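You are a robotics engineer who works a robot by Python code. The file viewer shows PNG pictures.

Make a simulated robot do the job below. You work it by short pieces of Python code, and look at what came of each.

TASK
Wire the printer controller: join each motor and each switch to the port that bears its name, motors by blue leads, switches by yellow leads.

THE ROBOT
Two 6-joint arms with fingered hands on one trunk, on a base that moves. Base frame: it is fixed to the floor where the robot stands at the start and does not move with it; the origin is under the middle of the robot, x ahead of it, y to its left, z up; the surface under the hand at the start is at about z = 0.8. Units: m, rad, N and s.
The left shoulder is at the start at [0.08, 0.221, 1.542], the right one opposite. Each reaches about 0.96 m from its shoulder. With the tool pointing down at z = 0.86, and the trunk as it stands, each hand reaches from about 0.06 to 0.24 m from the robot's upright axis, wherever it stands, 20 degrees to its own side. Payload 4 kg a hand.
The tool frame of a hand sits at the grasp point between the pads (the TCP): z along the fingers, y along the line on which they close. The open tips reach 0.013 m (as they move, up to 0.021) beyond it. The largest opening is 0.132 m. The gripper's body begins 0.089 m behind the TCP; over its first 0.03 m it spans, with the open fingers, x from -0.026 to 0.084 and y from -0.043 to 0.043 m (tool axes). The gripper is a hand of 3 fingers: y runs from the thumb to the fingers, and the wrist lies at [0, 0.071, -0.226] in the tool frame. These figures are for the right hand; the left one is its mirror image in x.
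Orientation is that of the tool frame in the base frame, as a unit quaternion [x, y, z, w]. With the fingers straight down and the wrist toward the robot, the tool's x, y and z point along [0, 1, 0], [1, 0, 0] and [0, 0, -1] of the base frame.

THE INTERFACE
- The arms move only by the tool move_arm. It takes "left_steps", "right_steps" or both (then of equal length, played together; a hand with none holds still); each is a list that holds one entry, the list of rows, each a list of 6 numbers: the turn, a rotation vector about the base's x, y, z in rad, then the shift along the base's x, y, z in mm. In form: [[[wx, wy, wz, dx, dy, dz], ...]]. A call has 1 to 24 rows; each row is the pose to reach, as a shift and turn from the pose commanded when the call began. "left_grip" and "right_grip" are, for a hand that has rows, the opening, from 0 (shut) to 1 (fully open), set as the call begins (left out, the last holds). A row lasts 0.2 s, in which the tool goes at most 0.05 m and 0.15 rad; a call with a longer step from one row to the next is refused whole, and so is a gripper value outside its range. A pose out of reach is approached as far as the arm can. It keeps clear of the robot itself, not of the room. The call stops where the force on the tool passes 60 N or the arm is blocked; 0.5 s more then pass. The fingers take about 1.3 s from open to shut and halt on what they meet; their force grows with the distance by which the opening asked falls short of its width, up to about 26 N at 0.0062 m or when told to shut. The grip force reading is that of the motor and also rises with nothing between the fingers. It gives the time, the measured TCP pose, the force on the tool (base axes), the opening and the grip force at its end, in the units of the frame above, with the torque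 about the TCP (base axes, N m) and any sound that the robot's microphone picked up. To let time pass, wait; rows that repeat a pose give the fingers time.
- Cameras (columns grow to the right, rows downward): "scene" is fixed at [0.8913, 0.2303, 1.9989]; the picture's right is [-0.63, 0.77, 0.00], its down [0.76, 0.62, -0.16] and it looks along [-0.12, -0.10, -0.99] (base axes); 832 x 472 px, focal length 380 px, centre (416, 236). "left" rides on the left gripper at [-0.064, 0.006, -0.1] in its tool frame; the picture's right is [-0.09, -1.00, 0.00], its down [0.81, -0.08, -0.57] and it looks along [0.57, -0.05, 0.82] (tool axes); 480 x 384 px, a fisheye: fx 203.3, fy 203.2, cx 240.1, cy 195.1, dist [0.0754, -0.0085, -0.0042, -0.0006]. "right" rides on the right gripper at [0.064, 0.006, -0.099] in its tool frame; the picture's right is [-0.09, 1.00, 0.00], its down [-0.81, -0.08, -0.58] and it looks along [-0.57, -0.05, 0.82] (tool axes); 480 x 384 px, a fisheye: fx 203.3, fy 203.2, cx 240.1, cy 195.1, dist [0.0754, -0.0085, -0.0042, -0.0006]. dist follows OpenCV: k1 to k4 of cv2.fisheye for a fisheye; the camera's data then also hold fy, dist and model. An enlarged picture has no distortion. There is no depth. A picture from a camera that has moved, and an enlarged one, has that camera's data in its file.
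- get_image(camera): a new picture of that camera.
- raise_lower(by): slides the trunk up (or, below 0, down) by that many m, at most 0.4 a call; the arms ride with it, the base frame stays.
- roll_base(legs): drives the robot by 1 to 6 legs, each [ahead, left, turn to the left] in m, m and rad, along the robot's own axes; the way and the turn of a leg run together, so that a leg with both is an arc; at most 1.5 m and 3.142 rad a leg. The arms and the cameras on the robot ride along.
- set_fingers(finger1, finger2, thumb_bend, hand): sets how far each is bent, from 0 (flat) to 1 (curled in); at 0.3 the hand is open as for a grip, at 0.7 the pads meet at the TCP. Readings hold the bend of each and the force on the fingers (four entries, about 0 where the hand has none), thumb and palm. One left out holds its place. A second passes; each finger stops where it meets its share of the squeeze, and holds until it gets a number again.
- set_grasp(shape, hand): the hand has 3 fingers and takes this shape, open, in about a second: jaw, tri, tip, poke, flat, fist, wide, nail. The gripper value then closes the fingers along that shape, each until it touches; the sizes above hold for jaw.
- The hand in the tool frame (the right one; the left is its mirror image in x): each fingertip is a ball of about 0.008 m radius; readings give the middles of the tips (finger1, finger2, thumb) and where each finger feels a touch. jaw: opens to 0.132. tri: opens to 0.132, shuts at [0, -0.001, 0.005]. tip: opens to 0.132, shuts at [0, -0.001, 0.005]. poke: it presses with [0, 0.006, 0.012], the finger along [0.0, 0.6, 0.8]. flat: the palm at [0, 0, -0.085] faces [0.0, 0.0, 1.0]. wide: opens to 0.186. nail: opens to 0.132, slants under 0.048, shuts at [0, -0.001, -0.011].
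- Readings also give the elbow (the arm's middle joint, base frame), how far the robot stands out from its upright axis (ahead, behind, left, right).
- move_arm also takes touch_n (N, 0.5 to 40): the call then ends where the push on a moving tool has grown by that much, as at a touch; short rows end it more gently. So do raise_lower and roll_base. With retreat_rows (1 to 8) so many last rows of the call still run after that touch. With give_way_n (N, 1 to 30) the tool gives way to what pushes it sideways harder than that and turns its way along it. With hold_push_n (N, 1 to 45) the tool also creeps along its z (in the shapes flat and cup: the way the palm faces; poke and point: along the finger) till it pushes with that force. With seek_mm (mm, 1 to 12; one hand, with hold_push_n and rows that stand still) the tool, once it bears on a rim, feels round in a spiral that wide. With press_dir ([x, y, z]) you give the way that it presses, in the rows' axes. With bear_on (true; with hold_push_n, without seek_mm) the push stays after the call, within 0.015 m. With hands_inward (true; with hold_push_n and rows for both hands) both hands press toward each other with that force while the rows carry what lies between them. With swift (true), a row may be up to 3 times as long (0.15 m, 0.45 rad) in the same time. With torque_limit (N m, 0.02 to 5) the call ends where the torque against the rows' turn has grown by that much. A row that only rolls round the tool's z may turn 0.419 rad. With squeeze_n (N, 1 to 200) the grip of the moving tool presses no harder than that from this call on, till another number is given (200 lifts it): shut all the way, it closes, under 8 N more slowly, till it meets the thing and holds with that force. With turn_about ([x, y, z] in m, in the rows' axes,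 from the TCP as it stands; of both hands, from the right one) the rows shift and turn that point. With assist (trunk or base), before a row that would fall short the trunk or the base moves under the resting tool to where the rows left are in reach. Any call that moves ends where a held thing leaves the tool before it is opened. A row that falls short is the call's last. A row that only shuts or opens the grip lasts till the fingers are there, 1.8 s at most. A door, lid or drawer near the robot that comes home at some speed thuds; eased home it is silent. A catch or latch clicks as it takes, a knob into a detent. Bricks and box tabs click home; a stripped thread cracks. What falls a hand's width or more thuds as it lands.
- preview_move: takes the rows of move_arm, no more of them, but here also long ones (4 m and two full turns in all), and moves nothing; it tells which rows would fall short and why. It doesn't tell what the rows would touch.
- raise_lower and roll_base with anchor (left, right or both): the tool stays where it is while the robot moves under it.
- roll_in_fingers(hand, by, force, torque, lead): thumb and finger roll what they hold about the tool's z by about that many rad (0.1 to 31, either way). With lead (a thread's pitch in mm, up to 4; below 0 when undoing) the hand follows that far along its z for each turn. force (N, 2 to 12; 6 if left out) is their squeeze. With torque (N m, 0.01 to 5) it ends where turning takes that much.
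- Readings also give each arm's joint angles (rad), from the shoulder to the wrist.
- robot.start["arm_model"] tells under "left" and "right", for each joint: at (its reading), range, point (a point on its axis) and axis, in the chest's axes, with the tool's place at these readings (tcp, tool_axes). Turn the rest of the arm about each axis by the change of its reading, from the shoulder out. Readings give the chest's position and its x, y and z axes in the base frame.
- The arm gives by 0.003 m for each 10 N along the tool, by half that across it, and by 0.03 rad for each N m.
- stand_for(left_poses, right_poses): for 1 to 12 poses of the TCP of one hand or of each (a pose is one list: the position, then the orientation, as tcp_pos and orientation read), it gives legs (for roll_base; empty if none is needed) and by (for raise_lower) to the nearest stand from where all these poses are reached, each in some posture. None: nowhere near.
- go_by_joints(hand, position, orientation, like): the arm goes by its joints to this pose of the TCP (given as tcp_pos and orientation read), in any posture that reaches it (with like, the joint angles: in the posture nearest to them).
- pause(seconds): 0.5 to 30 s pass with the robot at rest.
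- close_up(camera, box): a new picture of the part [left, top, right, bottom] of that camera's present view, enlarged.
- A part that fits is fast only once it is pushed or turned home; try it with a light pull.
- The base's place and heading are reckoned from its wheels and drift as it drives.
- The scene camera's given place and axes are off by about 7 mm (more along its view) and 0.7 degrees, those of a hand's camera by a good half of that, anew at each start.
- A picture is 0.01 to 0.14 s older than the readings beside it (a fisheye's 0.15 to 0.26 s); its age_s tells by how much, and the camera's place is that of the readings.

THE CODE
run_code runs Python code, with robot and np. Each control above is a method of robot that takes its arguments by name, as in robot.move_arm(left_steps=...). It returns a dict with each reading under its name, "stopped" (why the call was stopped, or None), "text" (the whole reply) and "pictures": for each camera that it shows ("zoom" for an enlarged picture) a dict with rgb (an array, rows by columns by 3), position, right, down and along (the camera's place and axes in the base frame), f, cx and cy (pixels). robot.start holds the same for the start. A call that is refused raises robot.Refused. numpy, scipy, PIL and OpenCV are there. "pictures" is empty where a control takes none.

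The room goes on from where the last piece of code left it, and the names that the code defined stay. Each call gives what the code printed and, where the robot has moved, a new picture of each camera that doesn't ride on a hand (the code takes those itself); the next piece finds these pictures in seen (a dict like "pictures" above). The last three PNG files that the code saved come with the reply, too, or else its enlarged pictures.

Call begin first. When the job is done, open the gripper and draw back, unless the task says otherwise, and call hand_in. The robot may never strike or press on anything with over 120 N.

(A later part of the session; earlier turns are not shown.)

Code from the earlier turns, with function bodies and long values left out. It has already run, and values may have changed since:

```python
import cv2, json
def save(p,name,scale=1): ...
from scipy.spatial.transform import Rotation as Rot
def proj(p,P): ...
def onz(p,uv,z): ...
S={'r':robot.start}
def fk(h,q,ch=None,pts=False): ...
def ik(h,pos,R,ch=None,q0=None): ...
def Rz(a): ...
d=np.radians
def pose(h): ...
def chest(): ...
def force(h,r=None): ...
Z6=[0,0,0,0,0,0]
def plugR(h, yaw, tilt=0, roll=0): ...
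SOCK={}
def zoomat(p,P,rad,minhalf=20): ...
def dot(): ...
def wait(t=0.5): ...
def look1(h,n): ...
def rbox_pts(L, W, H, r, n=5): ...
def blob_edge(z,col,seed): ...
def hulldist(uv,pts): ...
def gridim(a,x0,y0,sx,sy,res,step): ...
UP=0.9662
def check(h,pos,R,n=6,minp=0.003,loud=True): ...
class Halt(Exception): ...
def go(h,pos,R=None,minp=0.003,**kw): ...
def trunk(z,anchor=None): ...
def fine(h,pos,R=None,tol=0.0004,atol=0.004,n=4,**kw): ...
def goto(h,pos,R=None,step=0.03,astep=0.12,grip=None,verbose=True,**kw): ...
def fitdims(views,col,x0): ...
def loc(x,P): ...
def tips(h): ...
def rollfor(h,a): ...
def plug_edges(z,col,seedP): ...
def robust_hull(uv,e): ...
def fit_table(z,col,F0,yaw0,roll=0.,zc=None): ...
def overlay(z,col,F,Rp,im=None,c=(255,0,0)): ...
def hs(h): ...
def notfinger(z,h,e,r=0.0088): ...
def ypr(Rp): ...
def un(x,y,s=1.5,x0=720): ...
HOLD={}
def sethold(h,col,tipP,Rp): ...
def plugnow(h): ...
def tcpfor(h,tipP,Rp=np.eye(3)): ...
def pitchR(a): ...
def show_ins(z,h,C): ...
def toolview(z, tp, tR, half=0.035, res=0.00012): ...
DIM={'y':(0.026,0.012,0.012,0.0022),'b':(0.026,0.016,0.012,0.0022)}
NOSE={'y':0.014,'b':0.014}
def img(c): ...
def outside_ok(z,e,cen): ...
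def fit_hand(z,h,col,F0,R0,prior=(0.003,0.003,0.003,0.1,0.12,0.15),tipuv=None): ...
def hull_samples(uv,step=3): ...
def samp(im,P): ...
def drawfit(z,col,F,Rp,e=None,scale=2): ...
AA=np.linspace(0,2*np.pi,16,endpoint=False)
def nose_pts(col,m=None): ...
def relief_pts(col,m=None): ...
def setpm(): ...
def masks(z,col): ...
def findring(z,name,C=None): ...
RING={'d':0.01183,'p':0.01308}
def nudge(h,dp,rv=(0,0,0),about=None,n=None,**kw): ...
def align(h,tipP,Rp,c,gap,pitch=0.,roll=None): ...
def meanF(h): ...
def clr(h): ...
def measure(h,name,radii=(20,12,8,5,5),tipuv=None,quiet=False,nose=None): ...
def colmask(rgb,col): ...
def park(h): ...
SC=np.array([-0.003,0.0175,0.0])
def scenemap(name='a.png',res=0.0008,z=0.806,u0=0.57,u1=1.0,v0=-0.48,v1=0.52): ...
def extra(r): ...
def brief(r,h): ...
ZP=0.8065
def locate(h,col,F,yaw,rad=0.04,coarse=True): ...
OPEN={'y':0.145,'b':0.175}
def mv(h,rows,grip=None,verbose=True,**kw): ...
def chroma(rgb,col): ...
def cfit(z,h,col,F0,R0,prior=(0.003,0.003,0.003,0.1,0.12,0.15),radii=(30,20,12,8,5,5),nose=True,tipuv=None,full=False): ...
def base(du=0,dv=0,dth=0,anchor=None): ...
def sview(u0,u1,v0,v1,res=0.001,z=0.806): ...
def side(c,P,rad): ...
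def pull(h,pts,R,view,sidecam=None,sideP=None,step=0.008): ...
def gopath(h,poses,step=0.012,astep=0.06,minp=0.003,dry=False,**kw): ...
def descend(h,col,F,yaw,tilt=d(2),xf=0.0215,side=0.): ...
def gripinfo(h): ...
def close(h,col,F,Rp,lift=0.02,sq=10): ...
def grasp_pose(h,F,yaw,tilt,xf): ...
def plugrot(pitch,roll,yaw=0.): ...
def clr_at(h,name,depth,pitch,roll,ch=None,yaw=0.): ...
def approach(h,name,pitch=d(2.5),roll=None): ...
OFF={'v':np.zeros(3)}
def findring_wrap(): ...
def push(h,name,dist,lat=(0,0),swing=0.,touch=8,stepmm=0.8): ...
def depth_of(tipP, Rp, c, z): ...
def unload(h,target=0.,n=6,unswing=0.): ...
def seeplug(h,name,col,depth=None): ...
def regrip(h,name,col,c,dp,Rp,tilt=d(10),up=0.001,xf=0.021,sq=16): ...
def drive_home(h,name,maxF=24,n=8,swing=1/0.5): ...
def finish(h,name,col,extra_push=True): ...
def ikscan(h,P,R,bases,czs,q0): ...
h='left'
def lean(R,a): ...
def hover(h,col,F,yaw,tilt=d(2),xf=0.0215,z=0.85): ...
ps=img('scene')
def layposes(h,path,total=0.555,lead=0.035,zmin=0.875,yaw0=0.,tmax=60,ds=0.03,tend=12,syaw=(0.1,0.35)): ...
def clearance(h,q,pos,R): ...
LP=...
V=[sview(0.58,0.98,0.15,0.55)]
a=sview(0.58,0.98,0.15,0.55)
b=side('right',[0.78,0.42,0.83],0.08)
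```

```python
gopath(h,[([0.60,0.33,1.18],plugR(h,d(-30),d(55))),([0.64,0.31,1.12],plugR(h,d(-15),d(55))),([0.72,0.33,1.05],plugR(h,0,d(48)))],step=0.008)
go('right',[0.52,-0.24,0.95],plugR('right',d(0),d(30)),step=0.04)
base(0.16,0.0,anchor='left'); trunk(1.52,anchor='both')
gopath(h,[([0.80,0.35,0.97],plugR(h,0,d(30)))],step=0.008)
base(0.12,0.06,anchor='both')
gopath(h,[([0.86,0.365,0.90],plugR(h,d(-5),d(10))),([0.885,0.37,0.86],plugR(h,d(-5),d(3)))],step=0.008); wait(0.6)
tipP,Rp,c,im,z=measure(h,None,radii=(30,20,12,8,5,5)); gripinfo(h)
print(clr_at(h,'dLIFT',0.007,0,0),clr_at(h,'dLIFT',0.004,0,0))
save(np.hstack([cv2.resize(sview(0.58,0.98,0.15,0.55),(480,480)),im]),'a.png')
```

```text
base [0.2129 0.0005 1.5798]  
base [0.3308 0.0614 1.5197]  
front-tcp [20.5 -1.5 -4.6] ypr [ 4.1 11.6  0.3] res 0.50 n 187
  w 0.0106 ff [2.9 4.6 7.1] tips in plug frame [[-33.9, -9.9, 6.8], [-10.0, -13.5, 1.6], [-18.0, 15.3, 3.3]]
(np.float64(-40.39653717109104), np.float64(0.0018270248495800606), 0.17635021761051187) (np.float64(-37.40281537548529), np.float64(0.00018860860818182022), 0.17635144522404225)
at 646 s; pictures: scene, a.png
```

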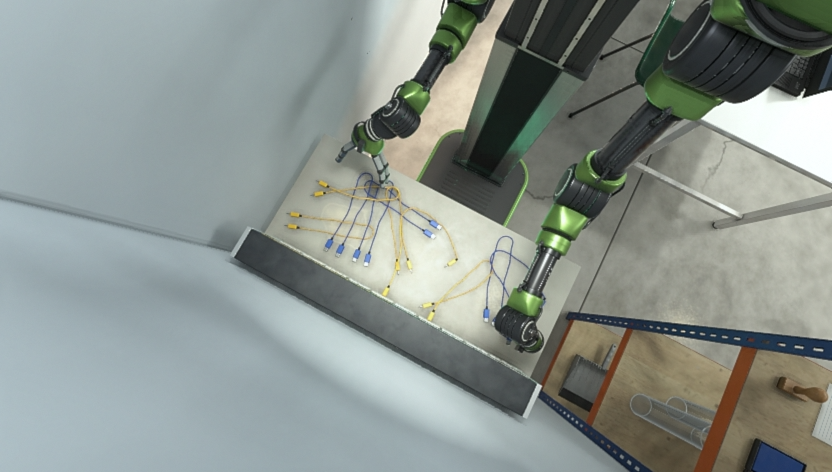

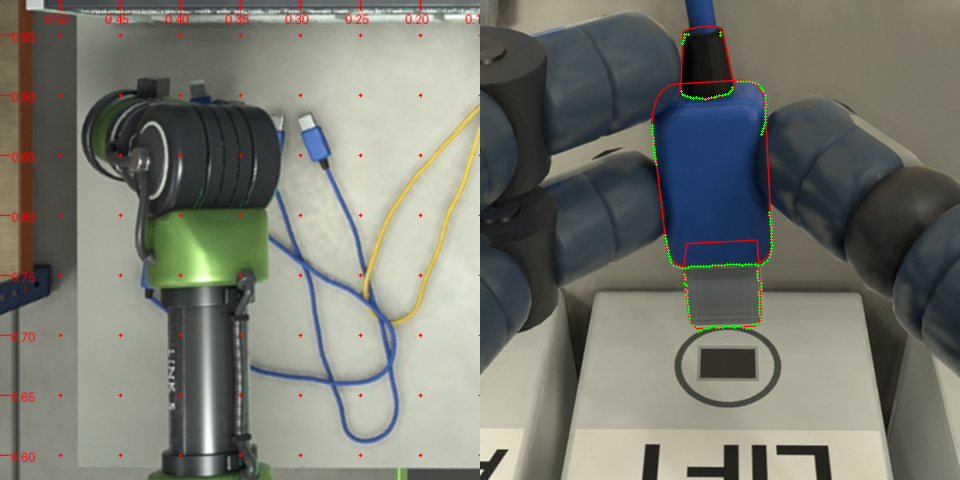

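```python
def putdown(h,P,yaw=None):
    col=HOLD[h]['col']; tipP,Rp=plugnow(h); yw=np.radians(ypr(Rp)[0]) if yaw is None else yaw
    Rt=plugrot(d(4),0,yw); tip=np.array([P[0],P[1],0.822])+Rt[:,0]*NOSE[col]
    Pt,R=tcpfor(h,tip,Rt); go(h,Pt,R,step=0.008,touch_n=3)
    mv(h,[[0,0,0,0,0,-1.2*k] for k in range(1,21)],touch_n=2.5,verbose=False)
    mv(h,[Z6],grip=OPEN[col],verbose=False); p0,R0=pose(h); go(h,p0+[0,0,0.02],R0,step=0.007); wait(0.6)
    return locate(h,col,P,yw)
trunk(1.49,anchor='both')
F,Rp,im0=putdown(h,[0.895,0.382],d(-5))
F,Rp,im1=descend(h,'b',F,np.radians(ypr(Rp)[0]),tilt=d(4))
tipP,Rp,c,im2,z=close(h,'b',F,Rp)
print(clr_at(h,'dLIFT',0.007,0,0),clr_at(h,'dLIFT',0.004,0,0))
save(np.hstack([im0,im1,im2]),'a.png')
```

```text
left pos [0.8763 0.3867 0.8164] F [ 0.3 -0.1 -0.7] w 0.0102 g 6.2 stop=stopped in row 14 (left hand): the force on the tool changed 
  plug [0.8943 0.3925 0.8061] [25.  -1.6  1.9] res 0.26 n 214
  plug [0.8939 0.3933 0.8062] [25.2 -1.2  0.3] res 0.53 n 266
left pos [0.8743 0.3828 0.8159] F [ 0.1 -1.1  1.5] w 0.0225 g 0.0 stop=stopped in row 17 (left hand): the force on the tool changed 
  tip heights [0.8102 0.8116 0.8106] ff [0.0, 0.0, 0.1, 0.1, 2.3, 0.0] F [ 0.4 -0.9  1.7]
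  plug [0.8957 0.3921 0.8063] [25.3 -0.7  0.7] res 0.50 n 246
  plug front in tool [22.7 -3.1 11.1] tips y [ 0.0201  0.0198 -0.0217]
front-tcp [20.4  9.2 -7.4] ypr [28.9  0.1  1.8] res 0.53 n 168
  w 0.0121 ff [2.9 5.1 8.4] tips in plug frame [[-37.2, -8.4, 2.4], [-13.6, -15.3, 5.0], [-19.2, 14.2, 2.1]]
(np.float64(4.36750643703945), np.float64(3.1086352788567252e-12), 0.8030427851834845) (np.float64(7.367506437039452), np.float64(1.2876311302348162e-12), 0.7989476514483511)
at 668 s; pictures: scene, a.png
```

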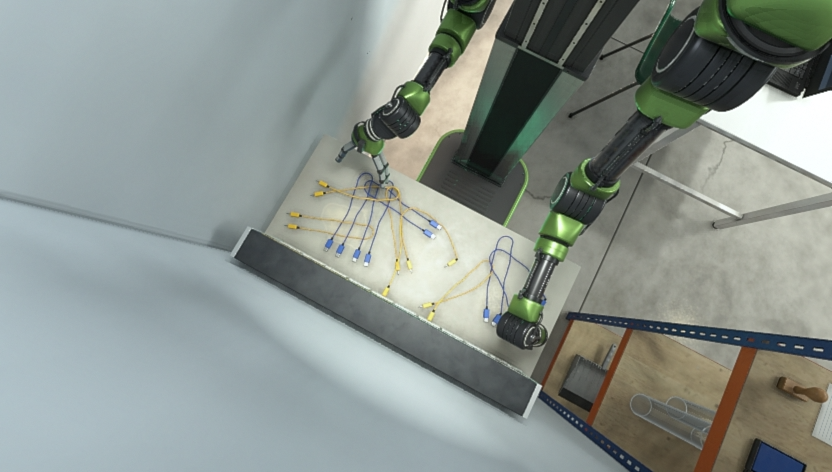

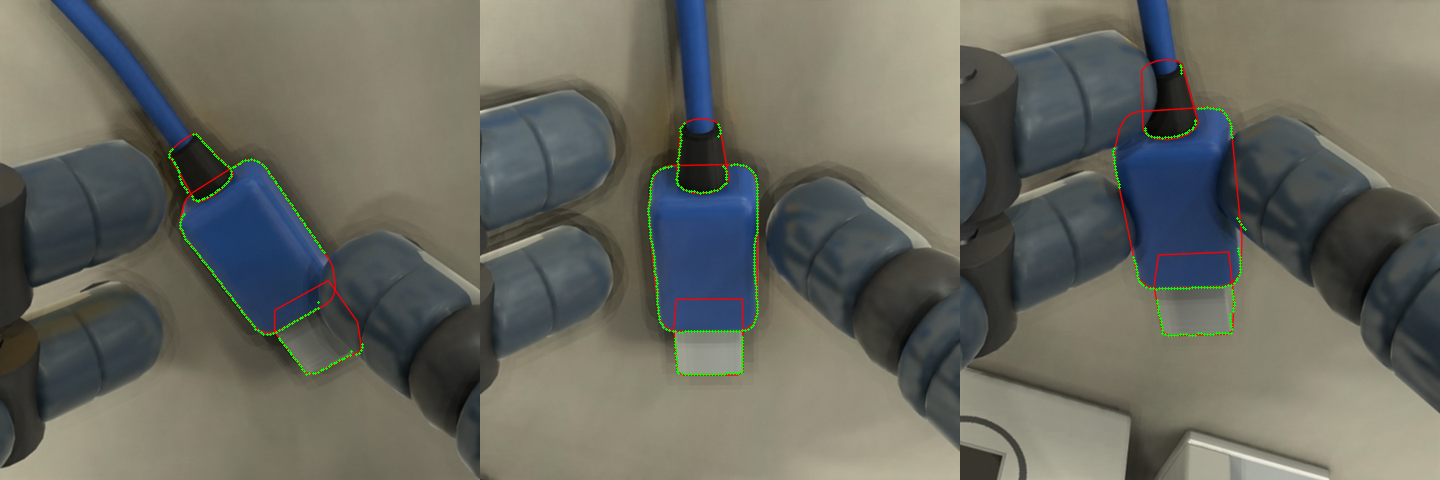

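```python
def start_in(h,name,want=0.007,maxF=9):
    col=HOLD[h]['col']
    tipP,Rp,c,im=approach(h,name,d(1.0))
    e=c-tipP
    F_,snap,st=push(h,name,e[0]+0.003,lat=e[1:],touch=5)
    for k in range(6):
        tipP,Rp,c,im2,z=measure(h,name,nose=False,quiet=True); dp=depth_of(tipP,Rp,c,z)
        print('  depth %.1f ypr %s tip-sock %s'%(dp*1000,ypr(Rp).round(1),((tipP-c)*1000).round(1)))
        if dp>want or F_[0]<-maxF or (clr(h)[0]<0.004 and name[0]=='d'): break
        if dp<0.0015 and F_[0]<-4.5: print('  on the rim'); break
        y_,pt,rl=np.radians(ypr(Rp))
        # lever the plug straight about the hole
        lat=np.clip([y_*0.012,(pt-d(1.5))*0.015],-0.0008,0.0008)+np.clip(F_[1:]*0.0001,-0.0005,0.0005)*(np.abs(F_[1:])>1.5)
        F_,snap,st=push(h,name,0.0024,lat=lat,swing=0.0024/0.6*(name[0]=='d'),touch=6)
    return dp,im,im2
OFF['v']=np.zeros(3)
dp,im,im2=start_in(h,'dLIFT'); gripinfo(h)
save(np.hstack([im,im2]),'a.png')
```

```text
front-tcp [22.7 -3.4 -7.6] ypr [0.2 1.1 0.4] res 0.47 n 160 | ring r 11.53 n 101 off [ 3.  -2.8 -0.4] | tip-sock [-15.4   2.3   0.8]
front-tcp [24.4 -2.2 -6.9] ypr [-0.3  1.6 -0.2] res 0.47 n 175 | ring r 11.37 n 96 off [ 0.  -0.2  3.3] | tip-sock [-1.6 -1.6 -3.8]
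front-tcp [22.2 -3.1 -8.6] ypr [0.3 0.7 0.1] res 0.49 n 175 | ring r 11.52 n 95 off [ 2.9 -3.  -1.1] | tip-sock [-6.7  1.7  3.5]
  F [-4.6  0.2  0.3] clear 7.6
  depth 2.8 ypr [0.6 3.3 1.2] tip-sock [ 5.4 -0.5 -2.3]
  F [-5.9  0.7  0.4] clear 8.1
  depth 3.6 ypr [1.3 3.5 0.9] tip-sock [2.7 0.1 1.2]
  F [-6.3  1.1 -0.1] clear 5.0
  depth 6.2 ypr [0.7 2.  1. ] tip-sock [5.1 0.2 1.2]
  F [-8.2  0.6  0.5] clear 2.8
  depth 6.7 ypr [-0.1  2.1  0.6] tip-sock [5.6 0.1 1.3]
  w 0.0112 ff [4.3 5.  9.2] tips in plug frame [[-35.5, -7.6, 4.7], [-11.8, -14.3, 6.7], [-17.6, 15.5, 4.0]]
at 684 s; pictures: scene, a.png
```

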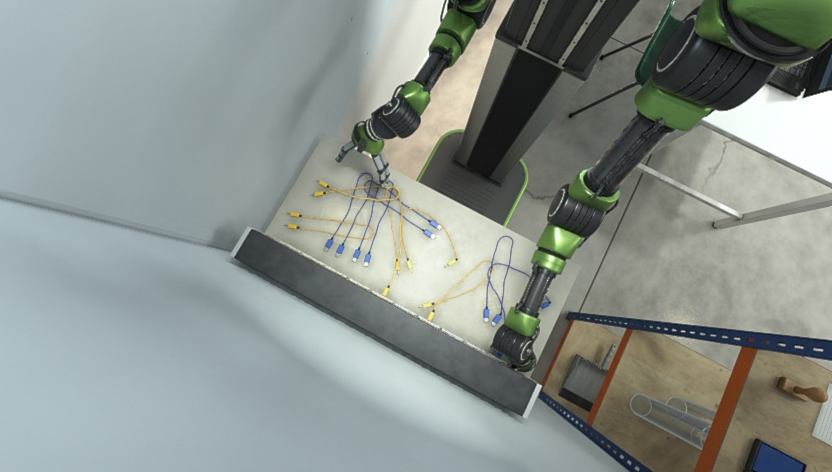

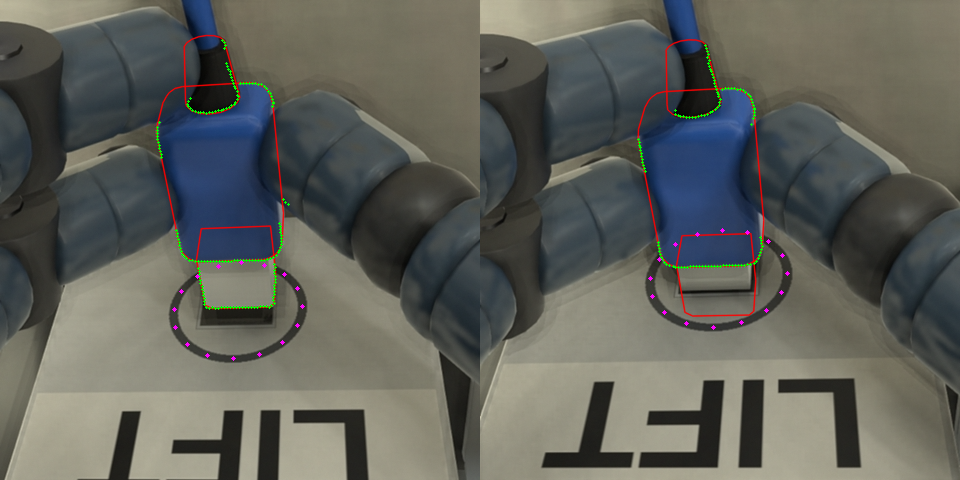

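```python
def sockpos(z,name):
    c,r,n,rs=findring(z,name,SOCK[name]+OFF['v']); k=RING[name[0]]/r; c0=c
    good=n>45 and abs(k-1)<0.06
    if good and n>60: c=z['position']+(c-z['position'])*k
    return c,c0,r,n,good
def setoff(c,name,w=0.5):
    global UP
    OFF['v']=OFF['v']*(1-w)+w*(c-SOCK[name]); UP=0.9662+OFF['v'][0]
def measure(h,name,radii=(20,12,8,5,5),tipuv=None,quiet=False,nose=None):
    col=HOLD[h]['col']; tipP,Rp0=plugnow(h); p=img(h)
    if nose is None: nose=tipP[0]<UP+0.001
    z=zoomat(p,tipP-Rp0[:,0]*0.017,0.037)
    F,Rp,e,res=cfit(z,h,col,tipP-Rp0[:,0]*NOSE[col],Rp0,prior=(0.002,0.002,0.002,0.08,0.08,0.1),radii=radii,tipuv=tipuv,nose=nose)
    tipP=F+Rp[:,0]*NOSE[col]; sethold(h,col,tipP,Rp); c=None
    im=drawfit(z,col,F,Rp,e,1)
    s='front-tcp %s ypr %s res %.2f n %d'%(((F-pose(h)[0])*1000).round(1),ypr(Rp).round(1),res,len(e))
    if name:
        c,c0,r,n,good=sockpos(z,name)
        uv=proj(z,c0+np.c_[0*AA,np.cos(AA),np.sin(AA)]*r)
        for u_ in uv: cv2.circle(im,(int(round(u_[0])),int(round(u_[1]))),2,(255,0,255),-1)
        if good and n>80: setoff(c,name)
        s+=' | ring r %.2f n %d off %s | tip-sock %s'%(r*1000,n,((c-SOCK[name])*1000).round(1),((tipP-c)*1000).round(1))
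    if not quiet: print(s)
    return tipP,Rp,c,im,z
def seeplug(h,name,col,depth=None):
    C=SOCK[name]+OFF['v']; dp=NOSE[col] if depth is None else depth
    p=img(h); z=zoomat(p,C-[0.015+NOSE[col]-dp,0,0],0.04)
    c,c0,r,n,good=sockpos(z,name)
    F,Rp,e,res=cfit(z,h,col,c-[NOSE[col]-dp,0,0],np.eye(3),nose=False,radii=(20,12,8,5,5),prior=(0.003,0.001,0.001,0.1,0.08,0.08))
    dp=depth_of(F+Rp[:,0]*NOSE[col],Rp,c,z)
    print('  in socket: depth %.1f of %.1f ypr %s res %.2f ring n %d'%(dp*1000,NOSE[col]*1000,ypr(Rp).round(1),res,n))
    return c,dp,Rp,drawfit(z,col,F,Rp,e,1)
def stage2(h,name,dp,tilt=d(11)):
    col=HOLD[h]['col']; unload(h); mv(h,[Z6],grip=OPEN[col]+0.005,verbose=False); wait(0.6)
    c,dp,Rp,im0=seeplug(h,name,col,dp)
    if dp<0.003: raise Halt('plug not in socket')
    tipP,Rp,c,im,z=regrip(h,name,col,c,dp,Rp,tilt=tilt)
    got,im2=drive_home(h,name,maxF=20,swing=1/0.7)
    return got,im0,im2
setoff(SOCK['dLIFT']+[0.003,-0.0028,-0.0006],'dLIFT',1)
got,im0,im2=stage2(h,'dLIFT',dp)
save(np.hstack([im0,im2]),'a.png')
```

```text
in socket: depth 6.8 of 12.6 ypr [-0.8  2.8 -4.6] res 0.52 ring n 84
  in socket: depth 6.8 of 12.6 ypr [-0.7  2.4 -1.8] res 0.45 ring n 84
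  regrip error [ 1.3 -0.7  1.2]
  F after closing [-0.4 -0.5 -0.8]
front-tcp [20.7  1.2 -4.6] ypr [ 1.5  2.  -1.1] res 0.49 n 140 | ring r 11.90 n 84 off [ 2.4 -2.2 -0.1] | tip-sock [ 6.2 -0.1  0.7]
  w 0.0113 ff [ 5.9  6.7 10.4] tips in plug frame [[-34.2, -8.9, -1.4], [-9.6, -14.9, 1.5], [-16.8, 15.0, 1.2]]
  F [-5.9 -1.8  0.4] clear 11.1
  depth 6.8 ypr [ 2.2  2.  -0.1] snap False
  F [-9.2 -0.3 -0.2] clear 10.6
  depth 7.0 ypr [ 2.3  2.6 -0.3] snap False
  F [-14.1  -0.6   2.4] clear 9.6
  depth 7.4 ypr [ 2.2  3.2 -1.1] snap False
  F [-15.2  -1.    1.2] clear 9.5
  depth 8.2 ypr [ 2.6  2.6 -0.7] snap False
  F [-15.1  -1.2   1.8] clear 4.7
  depth 11.1 ypr [ 2.7  1.8 -0.5] snap True
at 701 s; pictures: scene, a.png
```

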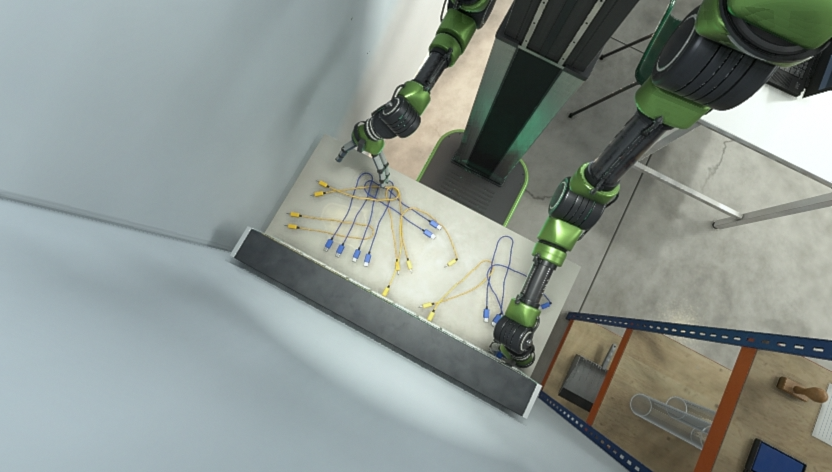

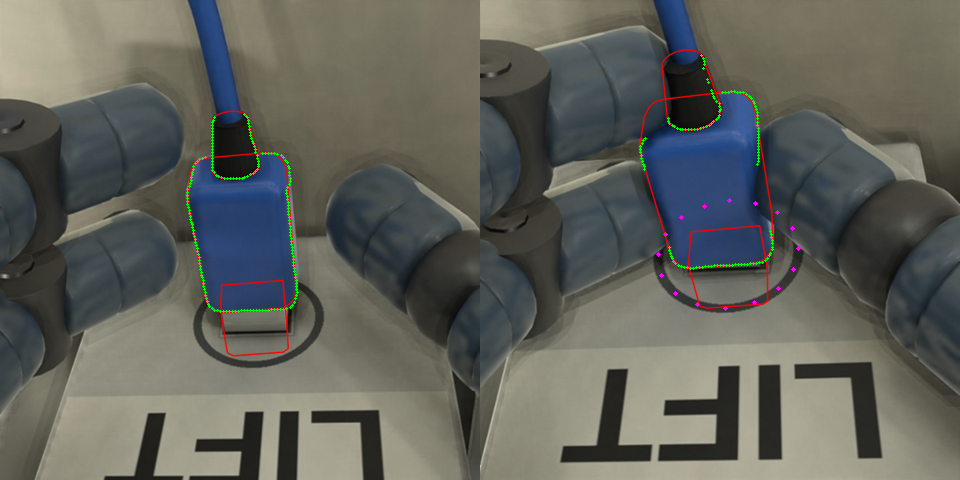

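```python
F_,snap,st=push(h,'dLIFT',0.002,lat=(0.0007,0),swing=0.002/0.25,touch=8)
tipP,Rp,c,im2,z=measure(h,'dLIFT',nose=False,quiet=True); print(depth_of(tipP,Rp,c,z),ypr(Rp))
im=finish(h,'dLIFT','b',extra_push=False)
save(np.hstack([im2,im]),'a.png')
```

```text
F [-16.7  -0.6   1.3] clear 4.6
0.011922407483772244 [ 1.946   2.6775 -0.1288]
  pull test [ 2.8 -0.4 -0.2]
  in socket: depth 12.2 of 12.6 ypr [ 1.6  1.3 -0.7] res 0.45 ring n 84
at 714 s; pictures: scene, a.png
```

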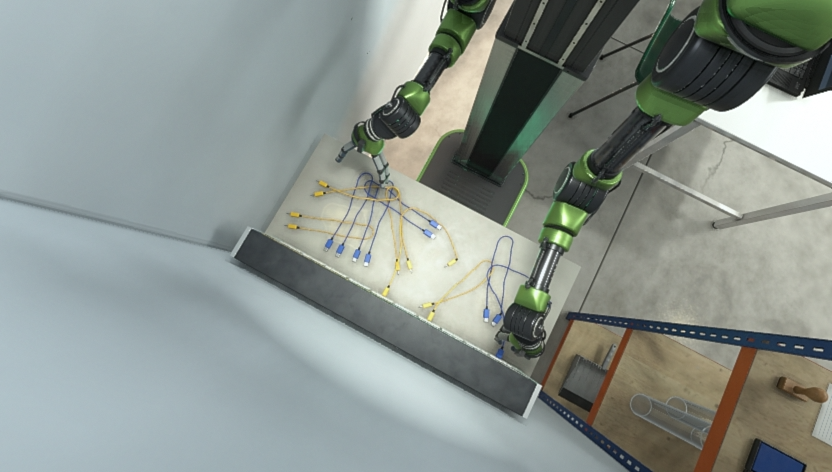

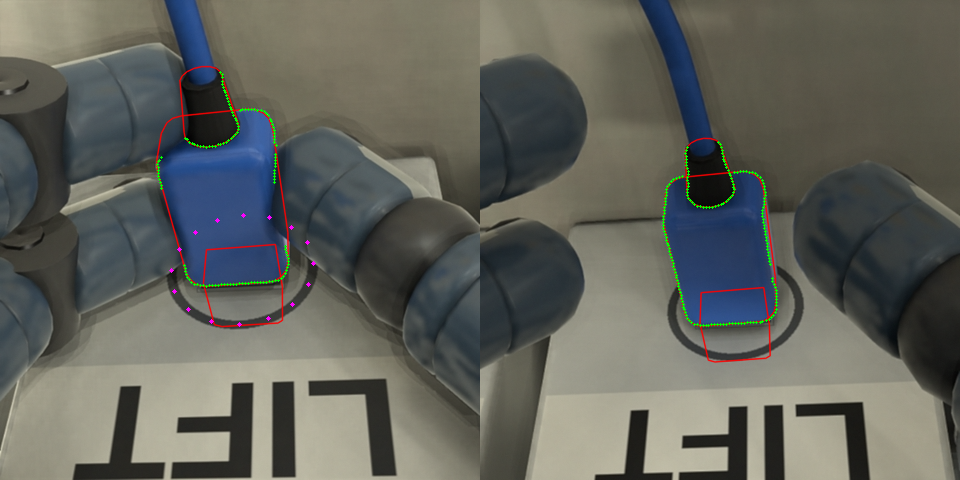

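```python
go(h,[0.86,0.37,0.90]); trunk(1.55); go(h,[0.64,0.42,0.96],plugR(h,0,d(30)),step=0.04); wait(0.5)
M=scenemap()
```

```text
["left hand out of reach, approached as far as the arm can: row 5 (row 5: the arm would meet the robot's body; short by 0.035 m and 0.052 rad)"]
  goto err 0.0715 0.118
at 718 s; pictures: scene, a.png
```

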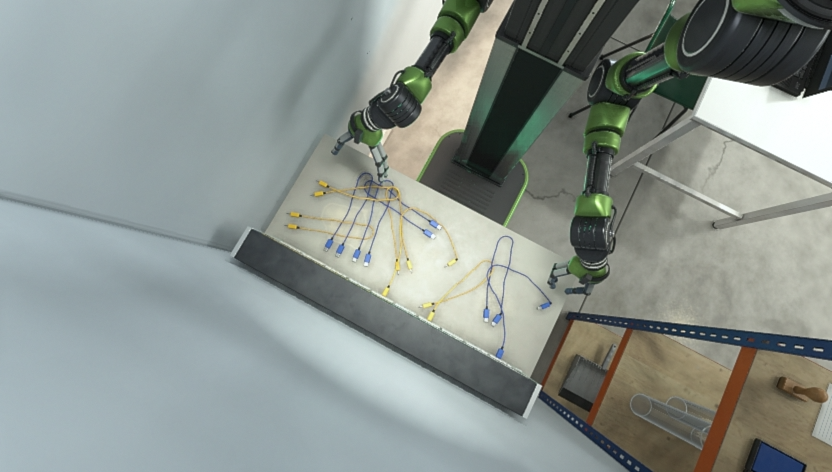

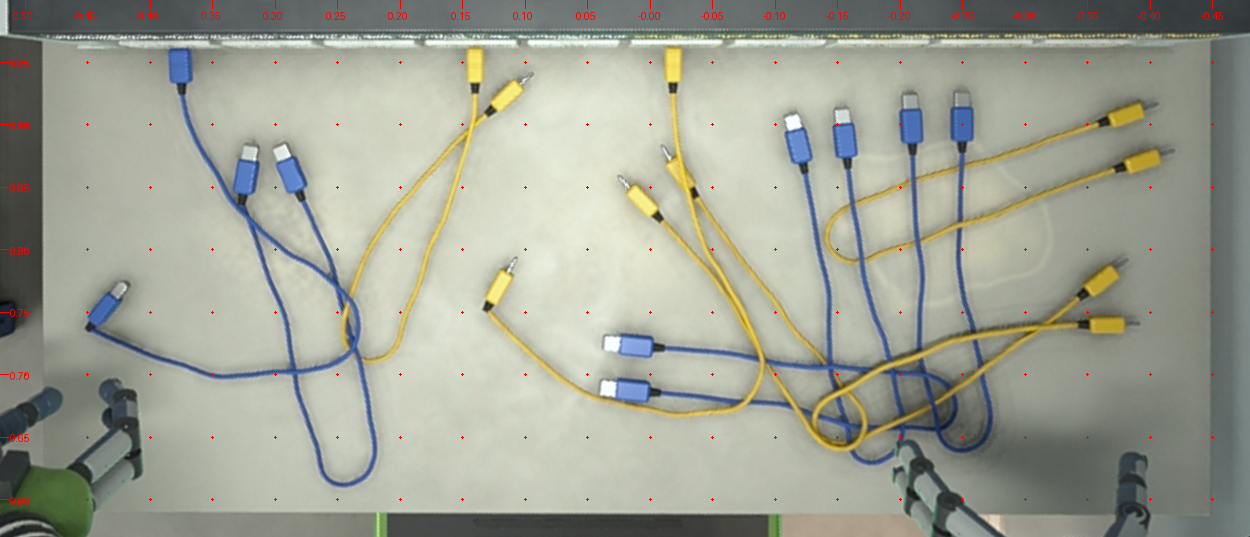

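```python
go(h,[0.80,0.33,0.92],plugR(h,d(10),d(10)),step=0.04); trunk(1.49,anchor='both')
F,yaw,im0=hover(h,'b',[0.877+0.002,0.293-0.002],d(22),tilt=d(4))
F,Rp,im1=descend(h,'b',F,yaw,tilt=d(4),side=0.001)
tipP,Rp,c,im2,z=close(h,'b',F,Rp)
print(clr_at(h,'dAUGER',0.007,0,0))
save(np.hstack([im0,im1,im2]),'a.png',0.8)
```

```text
plug [0.8786 0.2883 0.8059] [22.1 -2.4 -0.2] res 0.44 n 248
  plug [0.8784 0.2889 0.8062] [22.1 -1.4  0.3] res 0.51 n 252
left pos [0.859  0.2788 0.8153] F [ 0.2 -0.  -0.2] w 0.0229 g 0.1 stop=stopped in row 14 (left hand): the force on the tool changed 
  tip heights [0.8107 0.8121 0.8115] ff [0.0, 0.0, 0.1, 0.1, 1.2, 0.1] F [-0.7 -1.6  1.3]
  plug [0.8791 0.2897 0.8062] [22.1 -1.  -0.1] res 0.51 n 239
  plug front in tool [20.1 -4.4 11.2] tips y [ 0.0191  0.019  -0.0209]
front-tcp [19.1  8.1 -7.7] ypr [25.2 -1.1  1.8] res 0.44 n 168
  w 0.0131 ff [4.3 4.6 7.9] tips in plug frame [[-35.0, -10.2, 2.3], [-11.0, -15.3, 5.0], [-18.4, 14.1, 4.0]]
(np.float64(6.936034850798991), np.float64(5.470819805275268e-12), 0.712364431871126)
at 734 s; pictures: scene, a.png
```

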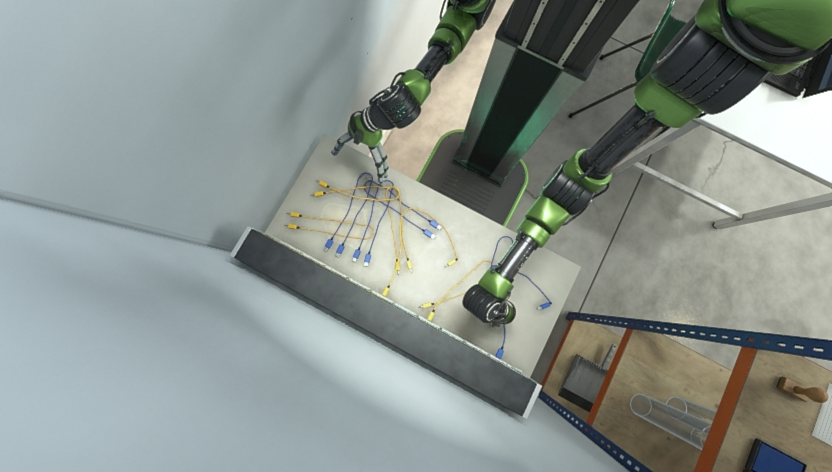

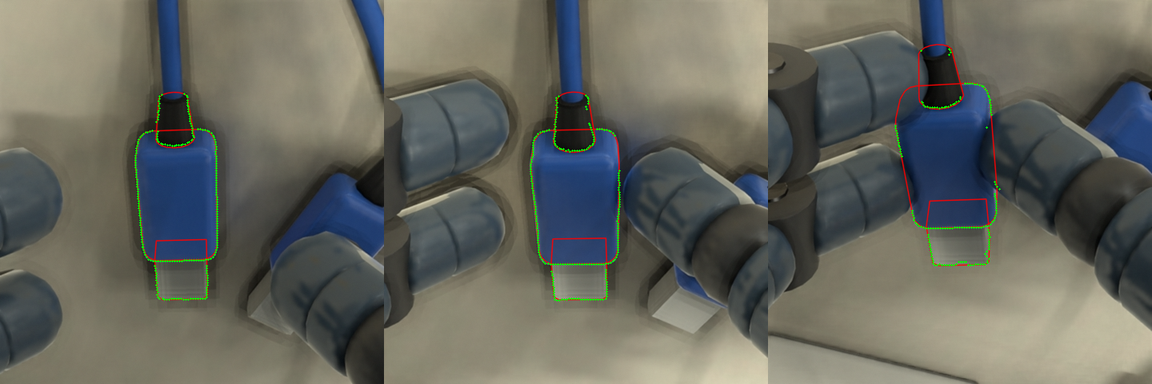

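```python
def regrip(h,name,col,c,dp,Rp,tilt=d(10),up=0.001,xf=0.021,sq=16):
    s=1 if h=='left' else -1; dy={'y':d(8.5),'b':d(13.5)}[col]
    Rp=plugrot(np.radians(ypr(Rp)[1])*0.3,np.radians(ypr(Rp)[2])*0.5)
    F=c-Rp[:,0]*(NOSE[col]-dp); M=F-Rp[:,0]*xf+[0,0,up]
    R=plugR(h,-s*dy,tilt,-0.03*s); P=M-R@[0,-0.0005,0.0045]
    tp,tR=pose(h); nudge(h,P-tp,Rot.from_matrix(R@tR.T).as_rotvec(),touch_n=4); wait(0.6)
    c,dp,Rp2,im=seeplug(h,name,col,dp)
    F=c-Rp[:,0]*(NOSE[col]-dp); M=F-Rp[:,0]*xf+[0,0,up]; P=M-R@[0,-0.0005,0.0045]; e=P-pose(h)[0]
    print('  regrip error',(e*1000).round(1))
    if np.linalg.norm(e)>0.001: nudge(h,e*0.8,touch_n=4)
    mv(h,[Z6],grip=0,squeeze_n=sq,verbose=False); sethold(h,col,F+Rp[:,0]*NOSE[col],Rp)
    F_=meanF(h); print('  F after closing',F_.round(1))
    if np.abs(F_[1:]).max()>2: nudge(h,[0,F_[1]*0.00015,F_[2]*0.00025],n=2); print('  F',meanF(h).round(1))
    out=measure(h,name,nose=False,quiet=True); gripinfo(h); return out
def drive_home(h,name,maxF=24,n=9,swing=1/0.5):
    got=False; tipP,Rp=plugnow(h); col=HOLD[h]['col']; after=0
    for k in range(n):
        F_=force(h); y_,pt,rl=np.radians(ypr(Rp))
        lat=np.clip(F_[1:]*[0.0001,0.00012],-0.0006,0.0006)*(np.abs(F_[1:])>1.5)+np.clip([y_*0.012,(pt-d(1.3))*0.015],-0.0006,0.0006)
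        sw=swing if (name[0]=='p' or clr(h)[0]>0.005) else 1/0.2
        F_,snap,st=push(h,name,0.0024 if not got else 0.0018,lat=lat,swing=0.0024*sw,touch=12); got|=snap
        tipP,Rp,c,im2,z=measure(h,name,nose=False,quiet=True); dp=depth_of(tipP,Rp,c,z)
        print('  depth %.1f ypr %s snap %s'%(dp*1000,ypr(Rp).round(1),snap))
        if got: after+=1
        if after>=2 or F_[0]<-maxF or (clr(h)[0]<0.0015 and name[0]=='d'): break
    return got,im2
def plugin(h,name):
    col=HOLD[h]['col']
    dp,imA,imB=start_in(h,name)
    if dp<0.004: save(np.hstack([imA,imB]),'a.png'); raise Halt('not started')
    got,im0,im2=stage2(h,name,dp,tilt=d(11) if name[0]=='d' else d(5))
    if not got: save(np.hstack([imB,im0,im2]),'a.png'); raise Halt('no snap')
    im=finish(h,name,col,extra_push=False)
    save(np.hstack([imA,im2,im]),'a.png',0.8)
plugin(h,'dAUGER')
```

```text
front-tcp [22.1 -3.2 -7.9] ypr [0.4 1.2 0.2] res 0.49 n 164 | ring r 11.72 n 109 off [ 3.2 -3.  -1. ] | tip-sock [-13.5  -2.8  -1.1]
front-tcp [19.8 -3.1 -8.5] ypr [-0.1  1.3  0.2] res 0.49 n 166 | ring r 12.02 n 95 off [ 1.4 -3.1 -0.7] | tip-sock [-4.8  0.9  0.2]
front-tcp [21.8 -3.6 -8.9] ypr [0.  0.8 0.2] res 0.49 n 174 | ring r 11.85 n 94 off [ 2.1 -2.7 -1.5] | tip-sock [-3.  -0.  -0.5]
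  F [-4.2  0.   0.2] clear 11.8
  depth 2.6 ypr [0.6 4.6 0.9] tip-sock [1.4 0.4 1.3]
  F [-5.   0.9  0.8] clear 10.2
  depth 3.5 ypr [0.5 3.7 0.5] tip-sock [2.4 0.2 1.3]
  F [-7.3 -0.4  0. ] clear 7.8
  depth 5.7 ypr [ 0.1  3.  -0. ] tip-sock [4.6 0.2 1.4]
  F [-9.   1.   0.8] clear 8.0
  depth 6.7 ypr [ 0.3  2.3 -0.4] tip-sock [5.8 0.2 1.1]
  F [-11.2  -0.6   0.9] clear 7.3
  depth 7.7 ypr [0.1 2.  0.3] tip-sock [6.6 0.3 1.3]
  in socket: depth 7.7 of 12.6 ypr [-0.4  2.7 -4.1] res 0.75 ring n 85
  in socket: depth 7.8 of 12.6 ypr [-0.3  2.7 -2.5] res 0.51 ring n 84
  regrip error [1.1 0.3 0.2]
  F after closing [-1.6 -1.  -0.4]
  w 0.0128 ff [5.7 5.6 9.6] tips in plug frame [[-35.0, -9.7, -1.6], [-12.6, -14.8, 2.2], [-16.9, 13.9, 1.6]]
  F [-5.3 -0.9  0. ] clear 8.7
  depth 7.8 ypr [ 2.5  1.6 -0.1] snap False
  F [-8.  -1.3  0.1] clear 8.5
  depth 7.8 ypr [ 2.4  2.1 -0.3] snap False
  F [-12.6  -1.4  -0.6] clear 7.9
  depth 8.1 ypr [ 1.7  2.5 -0.5] snap False
  F [-14.9  -1.7  -0.4] clear 8.5
  depth 8.7 ypr [ 1.8  1.8 -0.3] snap False
['heard: snap']
  F [-13.3  -1.9   0.3] clear 4.6
  depth 12.2 ypr [1.7 1.7 0.4] snap True
  F [-16.8  -2.2  -0.3] clear 4.5
  depth 12.4 ypr [1.  1.3 1.2] snap False
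  pull test [ 3.3 -0.9 -0.1]
  in socket: depth 12.5 of 12.6 ypr [ 0.5  0.9 -0.5] res 0.48 ring n 69
at 780 s; pictures: scene, a.png
```

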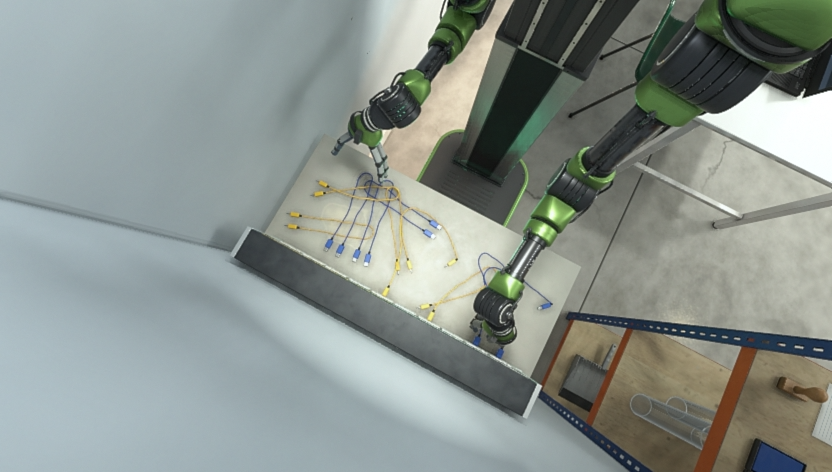

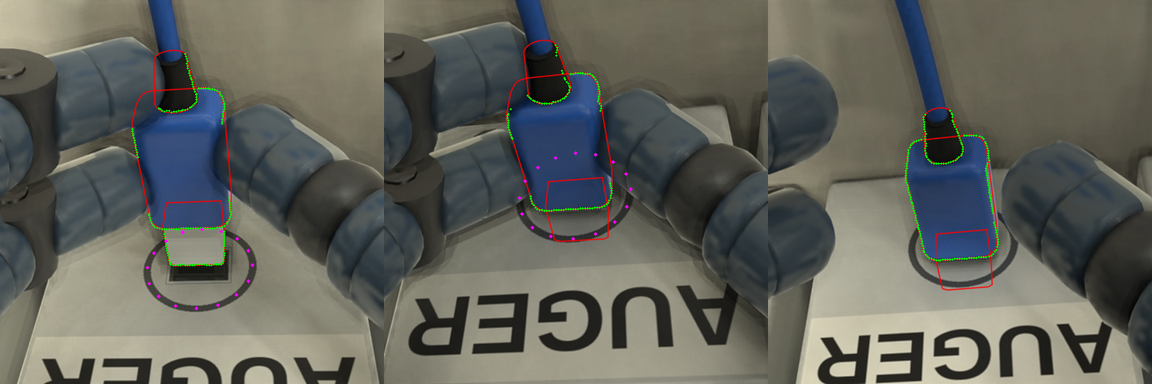

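```python
def approach(h,name,pitch=d(2.5),roll=None):
    col=HOLD[h]['col']; tipP,Rp=plugnow(h); bias=np.array([0,0,ZB[h]])
    if roll is None: roll=0. if col=='b' else np.radians(np.clip(ypr(Rp)[2],-3,3))
    Rt=plugrot(pitch,roll); C=SOCK[name]+OFF['v']
    P,R=tcpfor(h,C-[0.035,0,-0.008],Rt); go(h,P,R,step=0.012,astep=0.06)
    P,R=tcpfor(h,C-[0.016,0,0],Rt); go(h,P,R,step=0.006); wait(0.6)
    tipP,Rp,c,im,z=measure(h,name,radii=(30,20,12,8,5,5))
    if np.linalg.norm(c-C)>0.007: print('socket far from expected')
    for gap in [0.008,0.0035]:
        nudge(h,c+bias-[gap,0,0]-tipP,Rot.from_matrix(Rt@Rp.T).as_rotvec(),about=tipP,touch_n=4); wait(0.6)
        tipP,Rp,c,im,z=measure(h,name,quiet=gap>0.005)
    return tipP,Rp,c+bias,im
ZB={'left':0.001,'right':0.0}
go(h,[0.86,0.30,0.90]); trunk(1.58); go(h,[0.72,0.30,0.98],plugR(h,0,d(25)),step=0.04)
ikscan('right',[0.742,-0.36,0.815],plugR('right',d(-82),d(4)),[(0.34,0),(0.28,0),(0.22,0),(0.28,-0.1),(0.22,-0.1)],[1.585,1.54,1.5],[0,0.5,0,1,0,-1.7,0])
ikscan('right',[0.742,-0.36,0.84],plugR('right',d(-82),d(4)),[(0.34,0),(0.28,0),(0.22,0),(0.28,-0.1),(0.22,-0.1)],[1.585,1.54,1.5],[0,0.5,0,1,0,-1.7,0])
dot()
```

```text
(0.34, 0) ['1.58: 0.000/0.28', '1.54: 0.000/0.11', '1.50: 0.003/0.00']
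(0.28, 0) ['1.58: 0.000/0.31', '1.54: 0.000/0.18', '1.50: 0.000/0.03']
(0.22, 0) ['1.58: 0.027/0.18', '1.54: 0.004/0.18', '1.50: 0.000/0.15']
(0.28, -0.1) ['1.58: 0.000/0.34', '1.54: 0.000/0.11', '1.50: 0.009/0.00']
(0.22, -0.1) ['1.58: 0.021/0.18', '1.54: 0.000/0.32', '1.50: 0.000/0.07']
(0.34, 0) ['1.58: 0.000/0.18', '1.54: 0.000/0.03', '1.50: 0.018/0.00']
(0.28, 0) ['1.58: 0.000/0.28', '1.54: 0.000/0.08', '1.50: 0.011/0.00']
(0.22, 0) ['1.58: 0.014/0.18', '1.54: 0.000/0.23', '1.50: 0.000/0.04']
(0.28, -0.1) ['1.58: 0.000/0.20', '1.54: 0.000/0.01', '1.50: 0.027/0.00']
(0.22, -0.1) ['1.58: 0.008/0.18', '1.54: 0.000/0.14', '1.50: 0.006/0.00']
at 785 s; pictures: scene, dot.png
```

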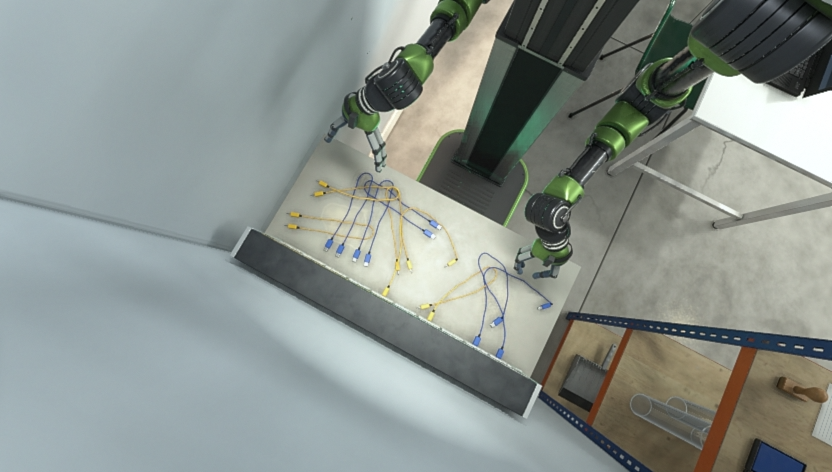

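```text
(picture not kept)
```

```python
def baseto(u,v,anchor=None):
    c=chest()[0]; base(u-c[0],v-c[1],anchor=anchor)
def hover(h,col,F,yaw,tilt=d(4),xf=0.0215,z=0.848,ln=d(12)):
    F=np.array([F[0],F[1],ZP])+OFF['v']*[1,1,0]; P,R=grasp_pose(h,F,yaw,tilt,xf)
    go(h,[P[0],P[1],z+0.025],lean(R,ln),grip=OPEN[col]+0.1,step=0.04,astep=0.14); go(h,[P[0],P[1],z],R,step=0.013); wait(0.6)
    F,Rp,im=locate(h,col,F,yaw); return F,np.radians(ypr(Rp)[0]),im
def pick(h,col,F,yaw,tilt=d(4),side=0.,lift=0.02,ln=d(12),xf=0.0215):
    F,yaw,im0=hover(h,col,F,yaw,tilt=tilt,ln=ln,xf=xf)
    F,Rp,im1=descend(h,col,F,yaw,tilt=tilt,side=side,xf=xf)
    if tips(h)[:,2].min()>0.8125: save(np.hstack([im0,im1]),'a.png',0.8); raise Halt('stopped high')
    tipP,Rp,c,im2,z=close(h,col,F,Rp,lift=lift)
    save(np.hstack([im0,im1,im2]),'a.png',0.8)
h='right'
go(h,[0.70,-0.26,0.92],plugR(h,0,d(20)),grip=0.3,step=0.04)
baseto(0.29,0.0); trunk(1.585)
go(h,[0.73,-0.34,0.89],lean(plugR(h,d(-45),d(4)),d(20)),step=0.04)
pick(h,'y',[0.741,-0.379],d(-89))
```

```text
base [0.2899 0.0018 1.5793]  
  plug [ 0.7444 -0.38    0.8062] [-89.7  -1.3  -2.2] res 0.30 n 199
  plug [ 0.7442 -0.3781  0.8061] [-89.7  -1.6  -3.2] res 0.28 n 212
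right pos [ 0.7452 -0.3573  0.8228] F [-0.7  1.   1. ] w 0.0187 g 0.0 stop=stopped in row 8 (right hand): the force on the tool changed 
  tip heights [0.8158 0.8167 0.8161] ff [1.6, 0.9, 0.0, 0.0, 0.0, 0.0] F [-0.7 -0.3  1.5]
  plug [ 0.7437 -0.3784  0.8065] [-89.5   0.1  -2.2] res 0.39 n 197
  plug front in tool [-19.6  -6.1  15.5] tips y [ 0.0174  0.0166 -0.0186]
Traceback (most recent call last):
  File "code91", line 17, in <module>
    pick(h,'y',[0.741,-0.379],d(-89))
    ~~~~^^^^^^^^^^^^^^^^^^^^^^^^^^^^^
  File "code91", line 10, in pick
    if tips(h)[:,2].min()>0.8125: save(np.hstack([im0,im1]),'a.png',0.8); raise Halt('stopped high')
                                                                          ^^^^^^^^^^^^^^^^^^^^^^^^^^
Halt: stopped high
at 801 s; pictures: scene, a.png
```

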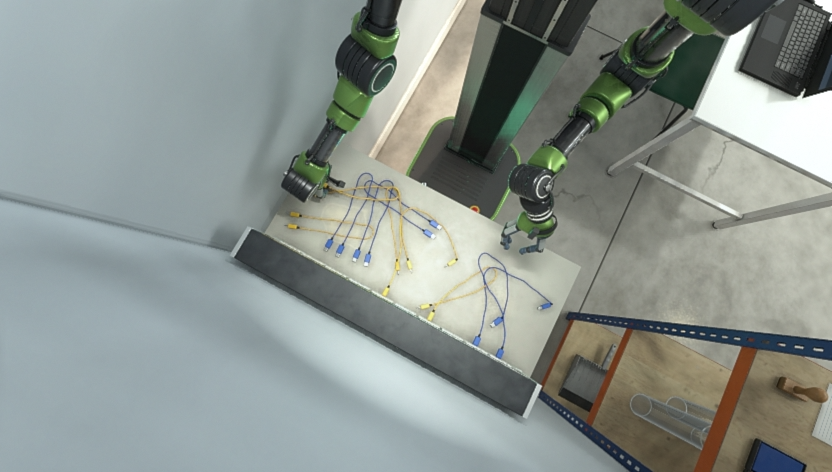

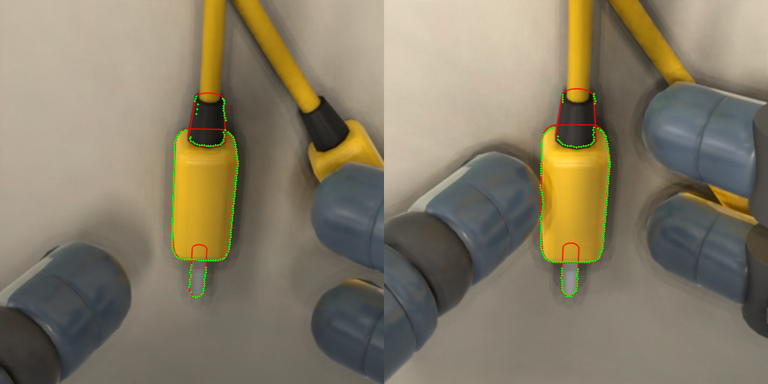

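```python
def sweep_aside(h,col,F,yaw,fwd=0.018,dist=0.02,back=0.012,side='fingers',tilt=d(2)):
    # fingers (or thumb) go down close beside the plug's nose and push outward
    p0,R0=pose(h); go(h,[p0[0],p0[1],0.832],R0,step=0.004,grip=0.5)
    s=1 if h=='left' else -1; R=plugR(h,yaw,tilt,-0.03*s); f=Rz(yaw)[:,0]; y=R[:,1]*[1,1,0]
    ty=np.array(S['r'][h+'_fingertips'])[:,1]; gap=DIM[col][1]/2+0.0095
    if side=='fingers': P=F-f*(0.0215-fwd)+y*(gap-ty[0]); dv=y
    else: P=F-f*(0.0215-fwd)+y*(-gap-ty[2]); dv=-y
    go(h,[P[0],P[1],0.832],R,step=0.008); go(h,[P[0],P[1],0.826],R,step=0.003,touch_n=3)
    mv(h,[[0,0,0,0,0,-1.0*k] for k in range(1,15)],touch_n=3,verbose=False); print('  tip heights',tips(h)[:,2])
    nudge(h,[0,0,0.0012],n=1); nudge(h,dv*dist-f*back,touch_n=5)
    p0,R0=pose(h); go(h,[p0[0],p0[1],0.835],R0,step=0.006)
sweep_aside(h,'y',np.array([0.7437,-0.3784,ZP]),d(-89.5))
pick(h,'y',[0.741,-0.376],d(-89),ln=d(10))
```

```text
right pos [ 0.7161 -0.3755  0.815 ] F [ 0.7  1.  -0.6] w 0.0664 g 0.0 stop=stopped in row 14 (right hand): the force on the tool change 
  tip heights [0.8104 0.8108 0.8106]
  plug [ 0.744  -0.3819  0.8065] [-90.6   0.1  -1.5] res 0.26 n 193
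  plug [ 0.745  -0.3821  0.8065] [-90.6  -0.1  -2.3] res 0.26 n 202
right pos [ 0.7456 -0.3606  0.8165] F [-0.4  0.7 -0.2] w 0.0198 g 0.0 stop=stopped in row 15 (right hand): the force on the tool change 
  tip heights [0.8104 0.8123 0.8123] ff [0.0, 0.0, 0.0, 0.0, 2.1, 0.1] F [-0.6  0.7  1.9]
  plug [ 0.7442 -0.3817  0.8065] [-90.7  -0.   -2.1] res 0.28 n 195
  plug front in tool [-19.6  -4.1  11. ] tips y [ 0.0175  0.0175 -0.0185]
front-tcp [  1.6 -20.9  -8.1] ypr [-92.6   1.3  -5.5] res 0.48 n 131
  w 0.0092 ff [3.8 5.3 9.1] tips in plug frame [[-34.3, 7.0, 4.1], [-10.4, 11.2, 5.6], [-18.5, -14.9, 3.9]]
at 826 s; pictures: scene, a.png
```

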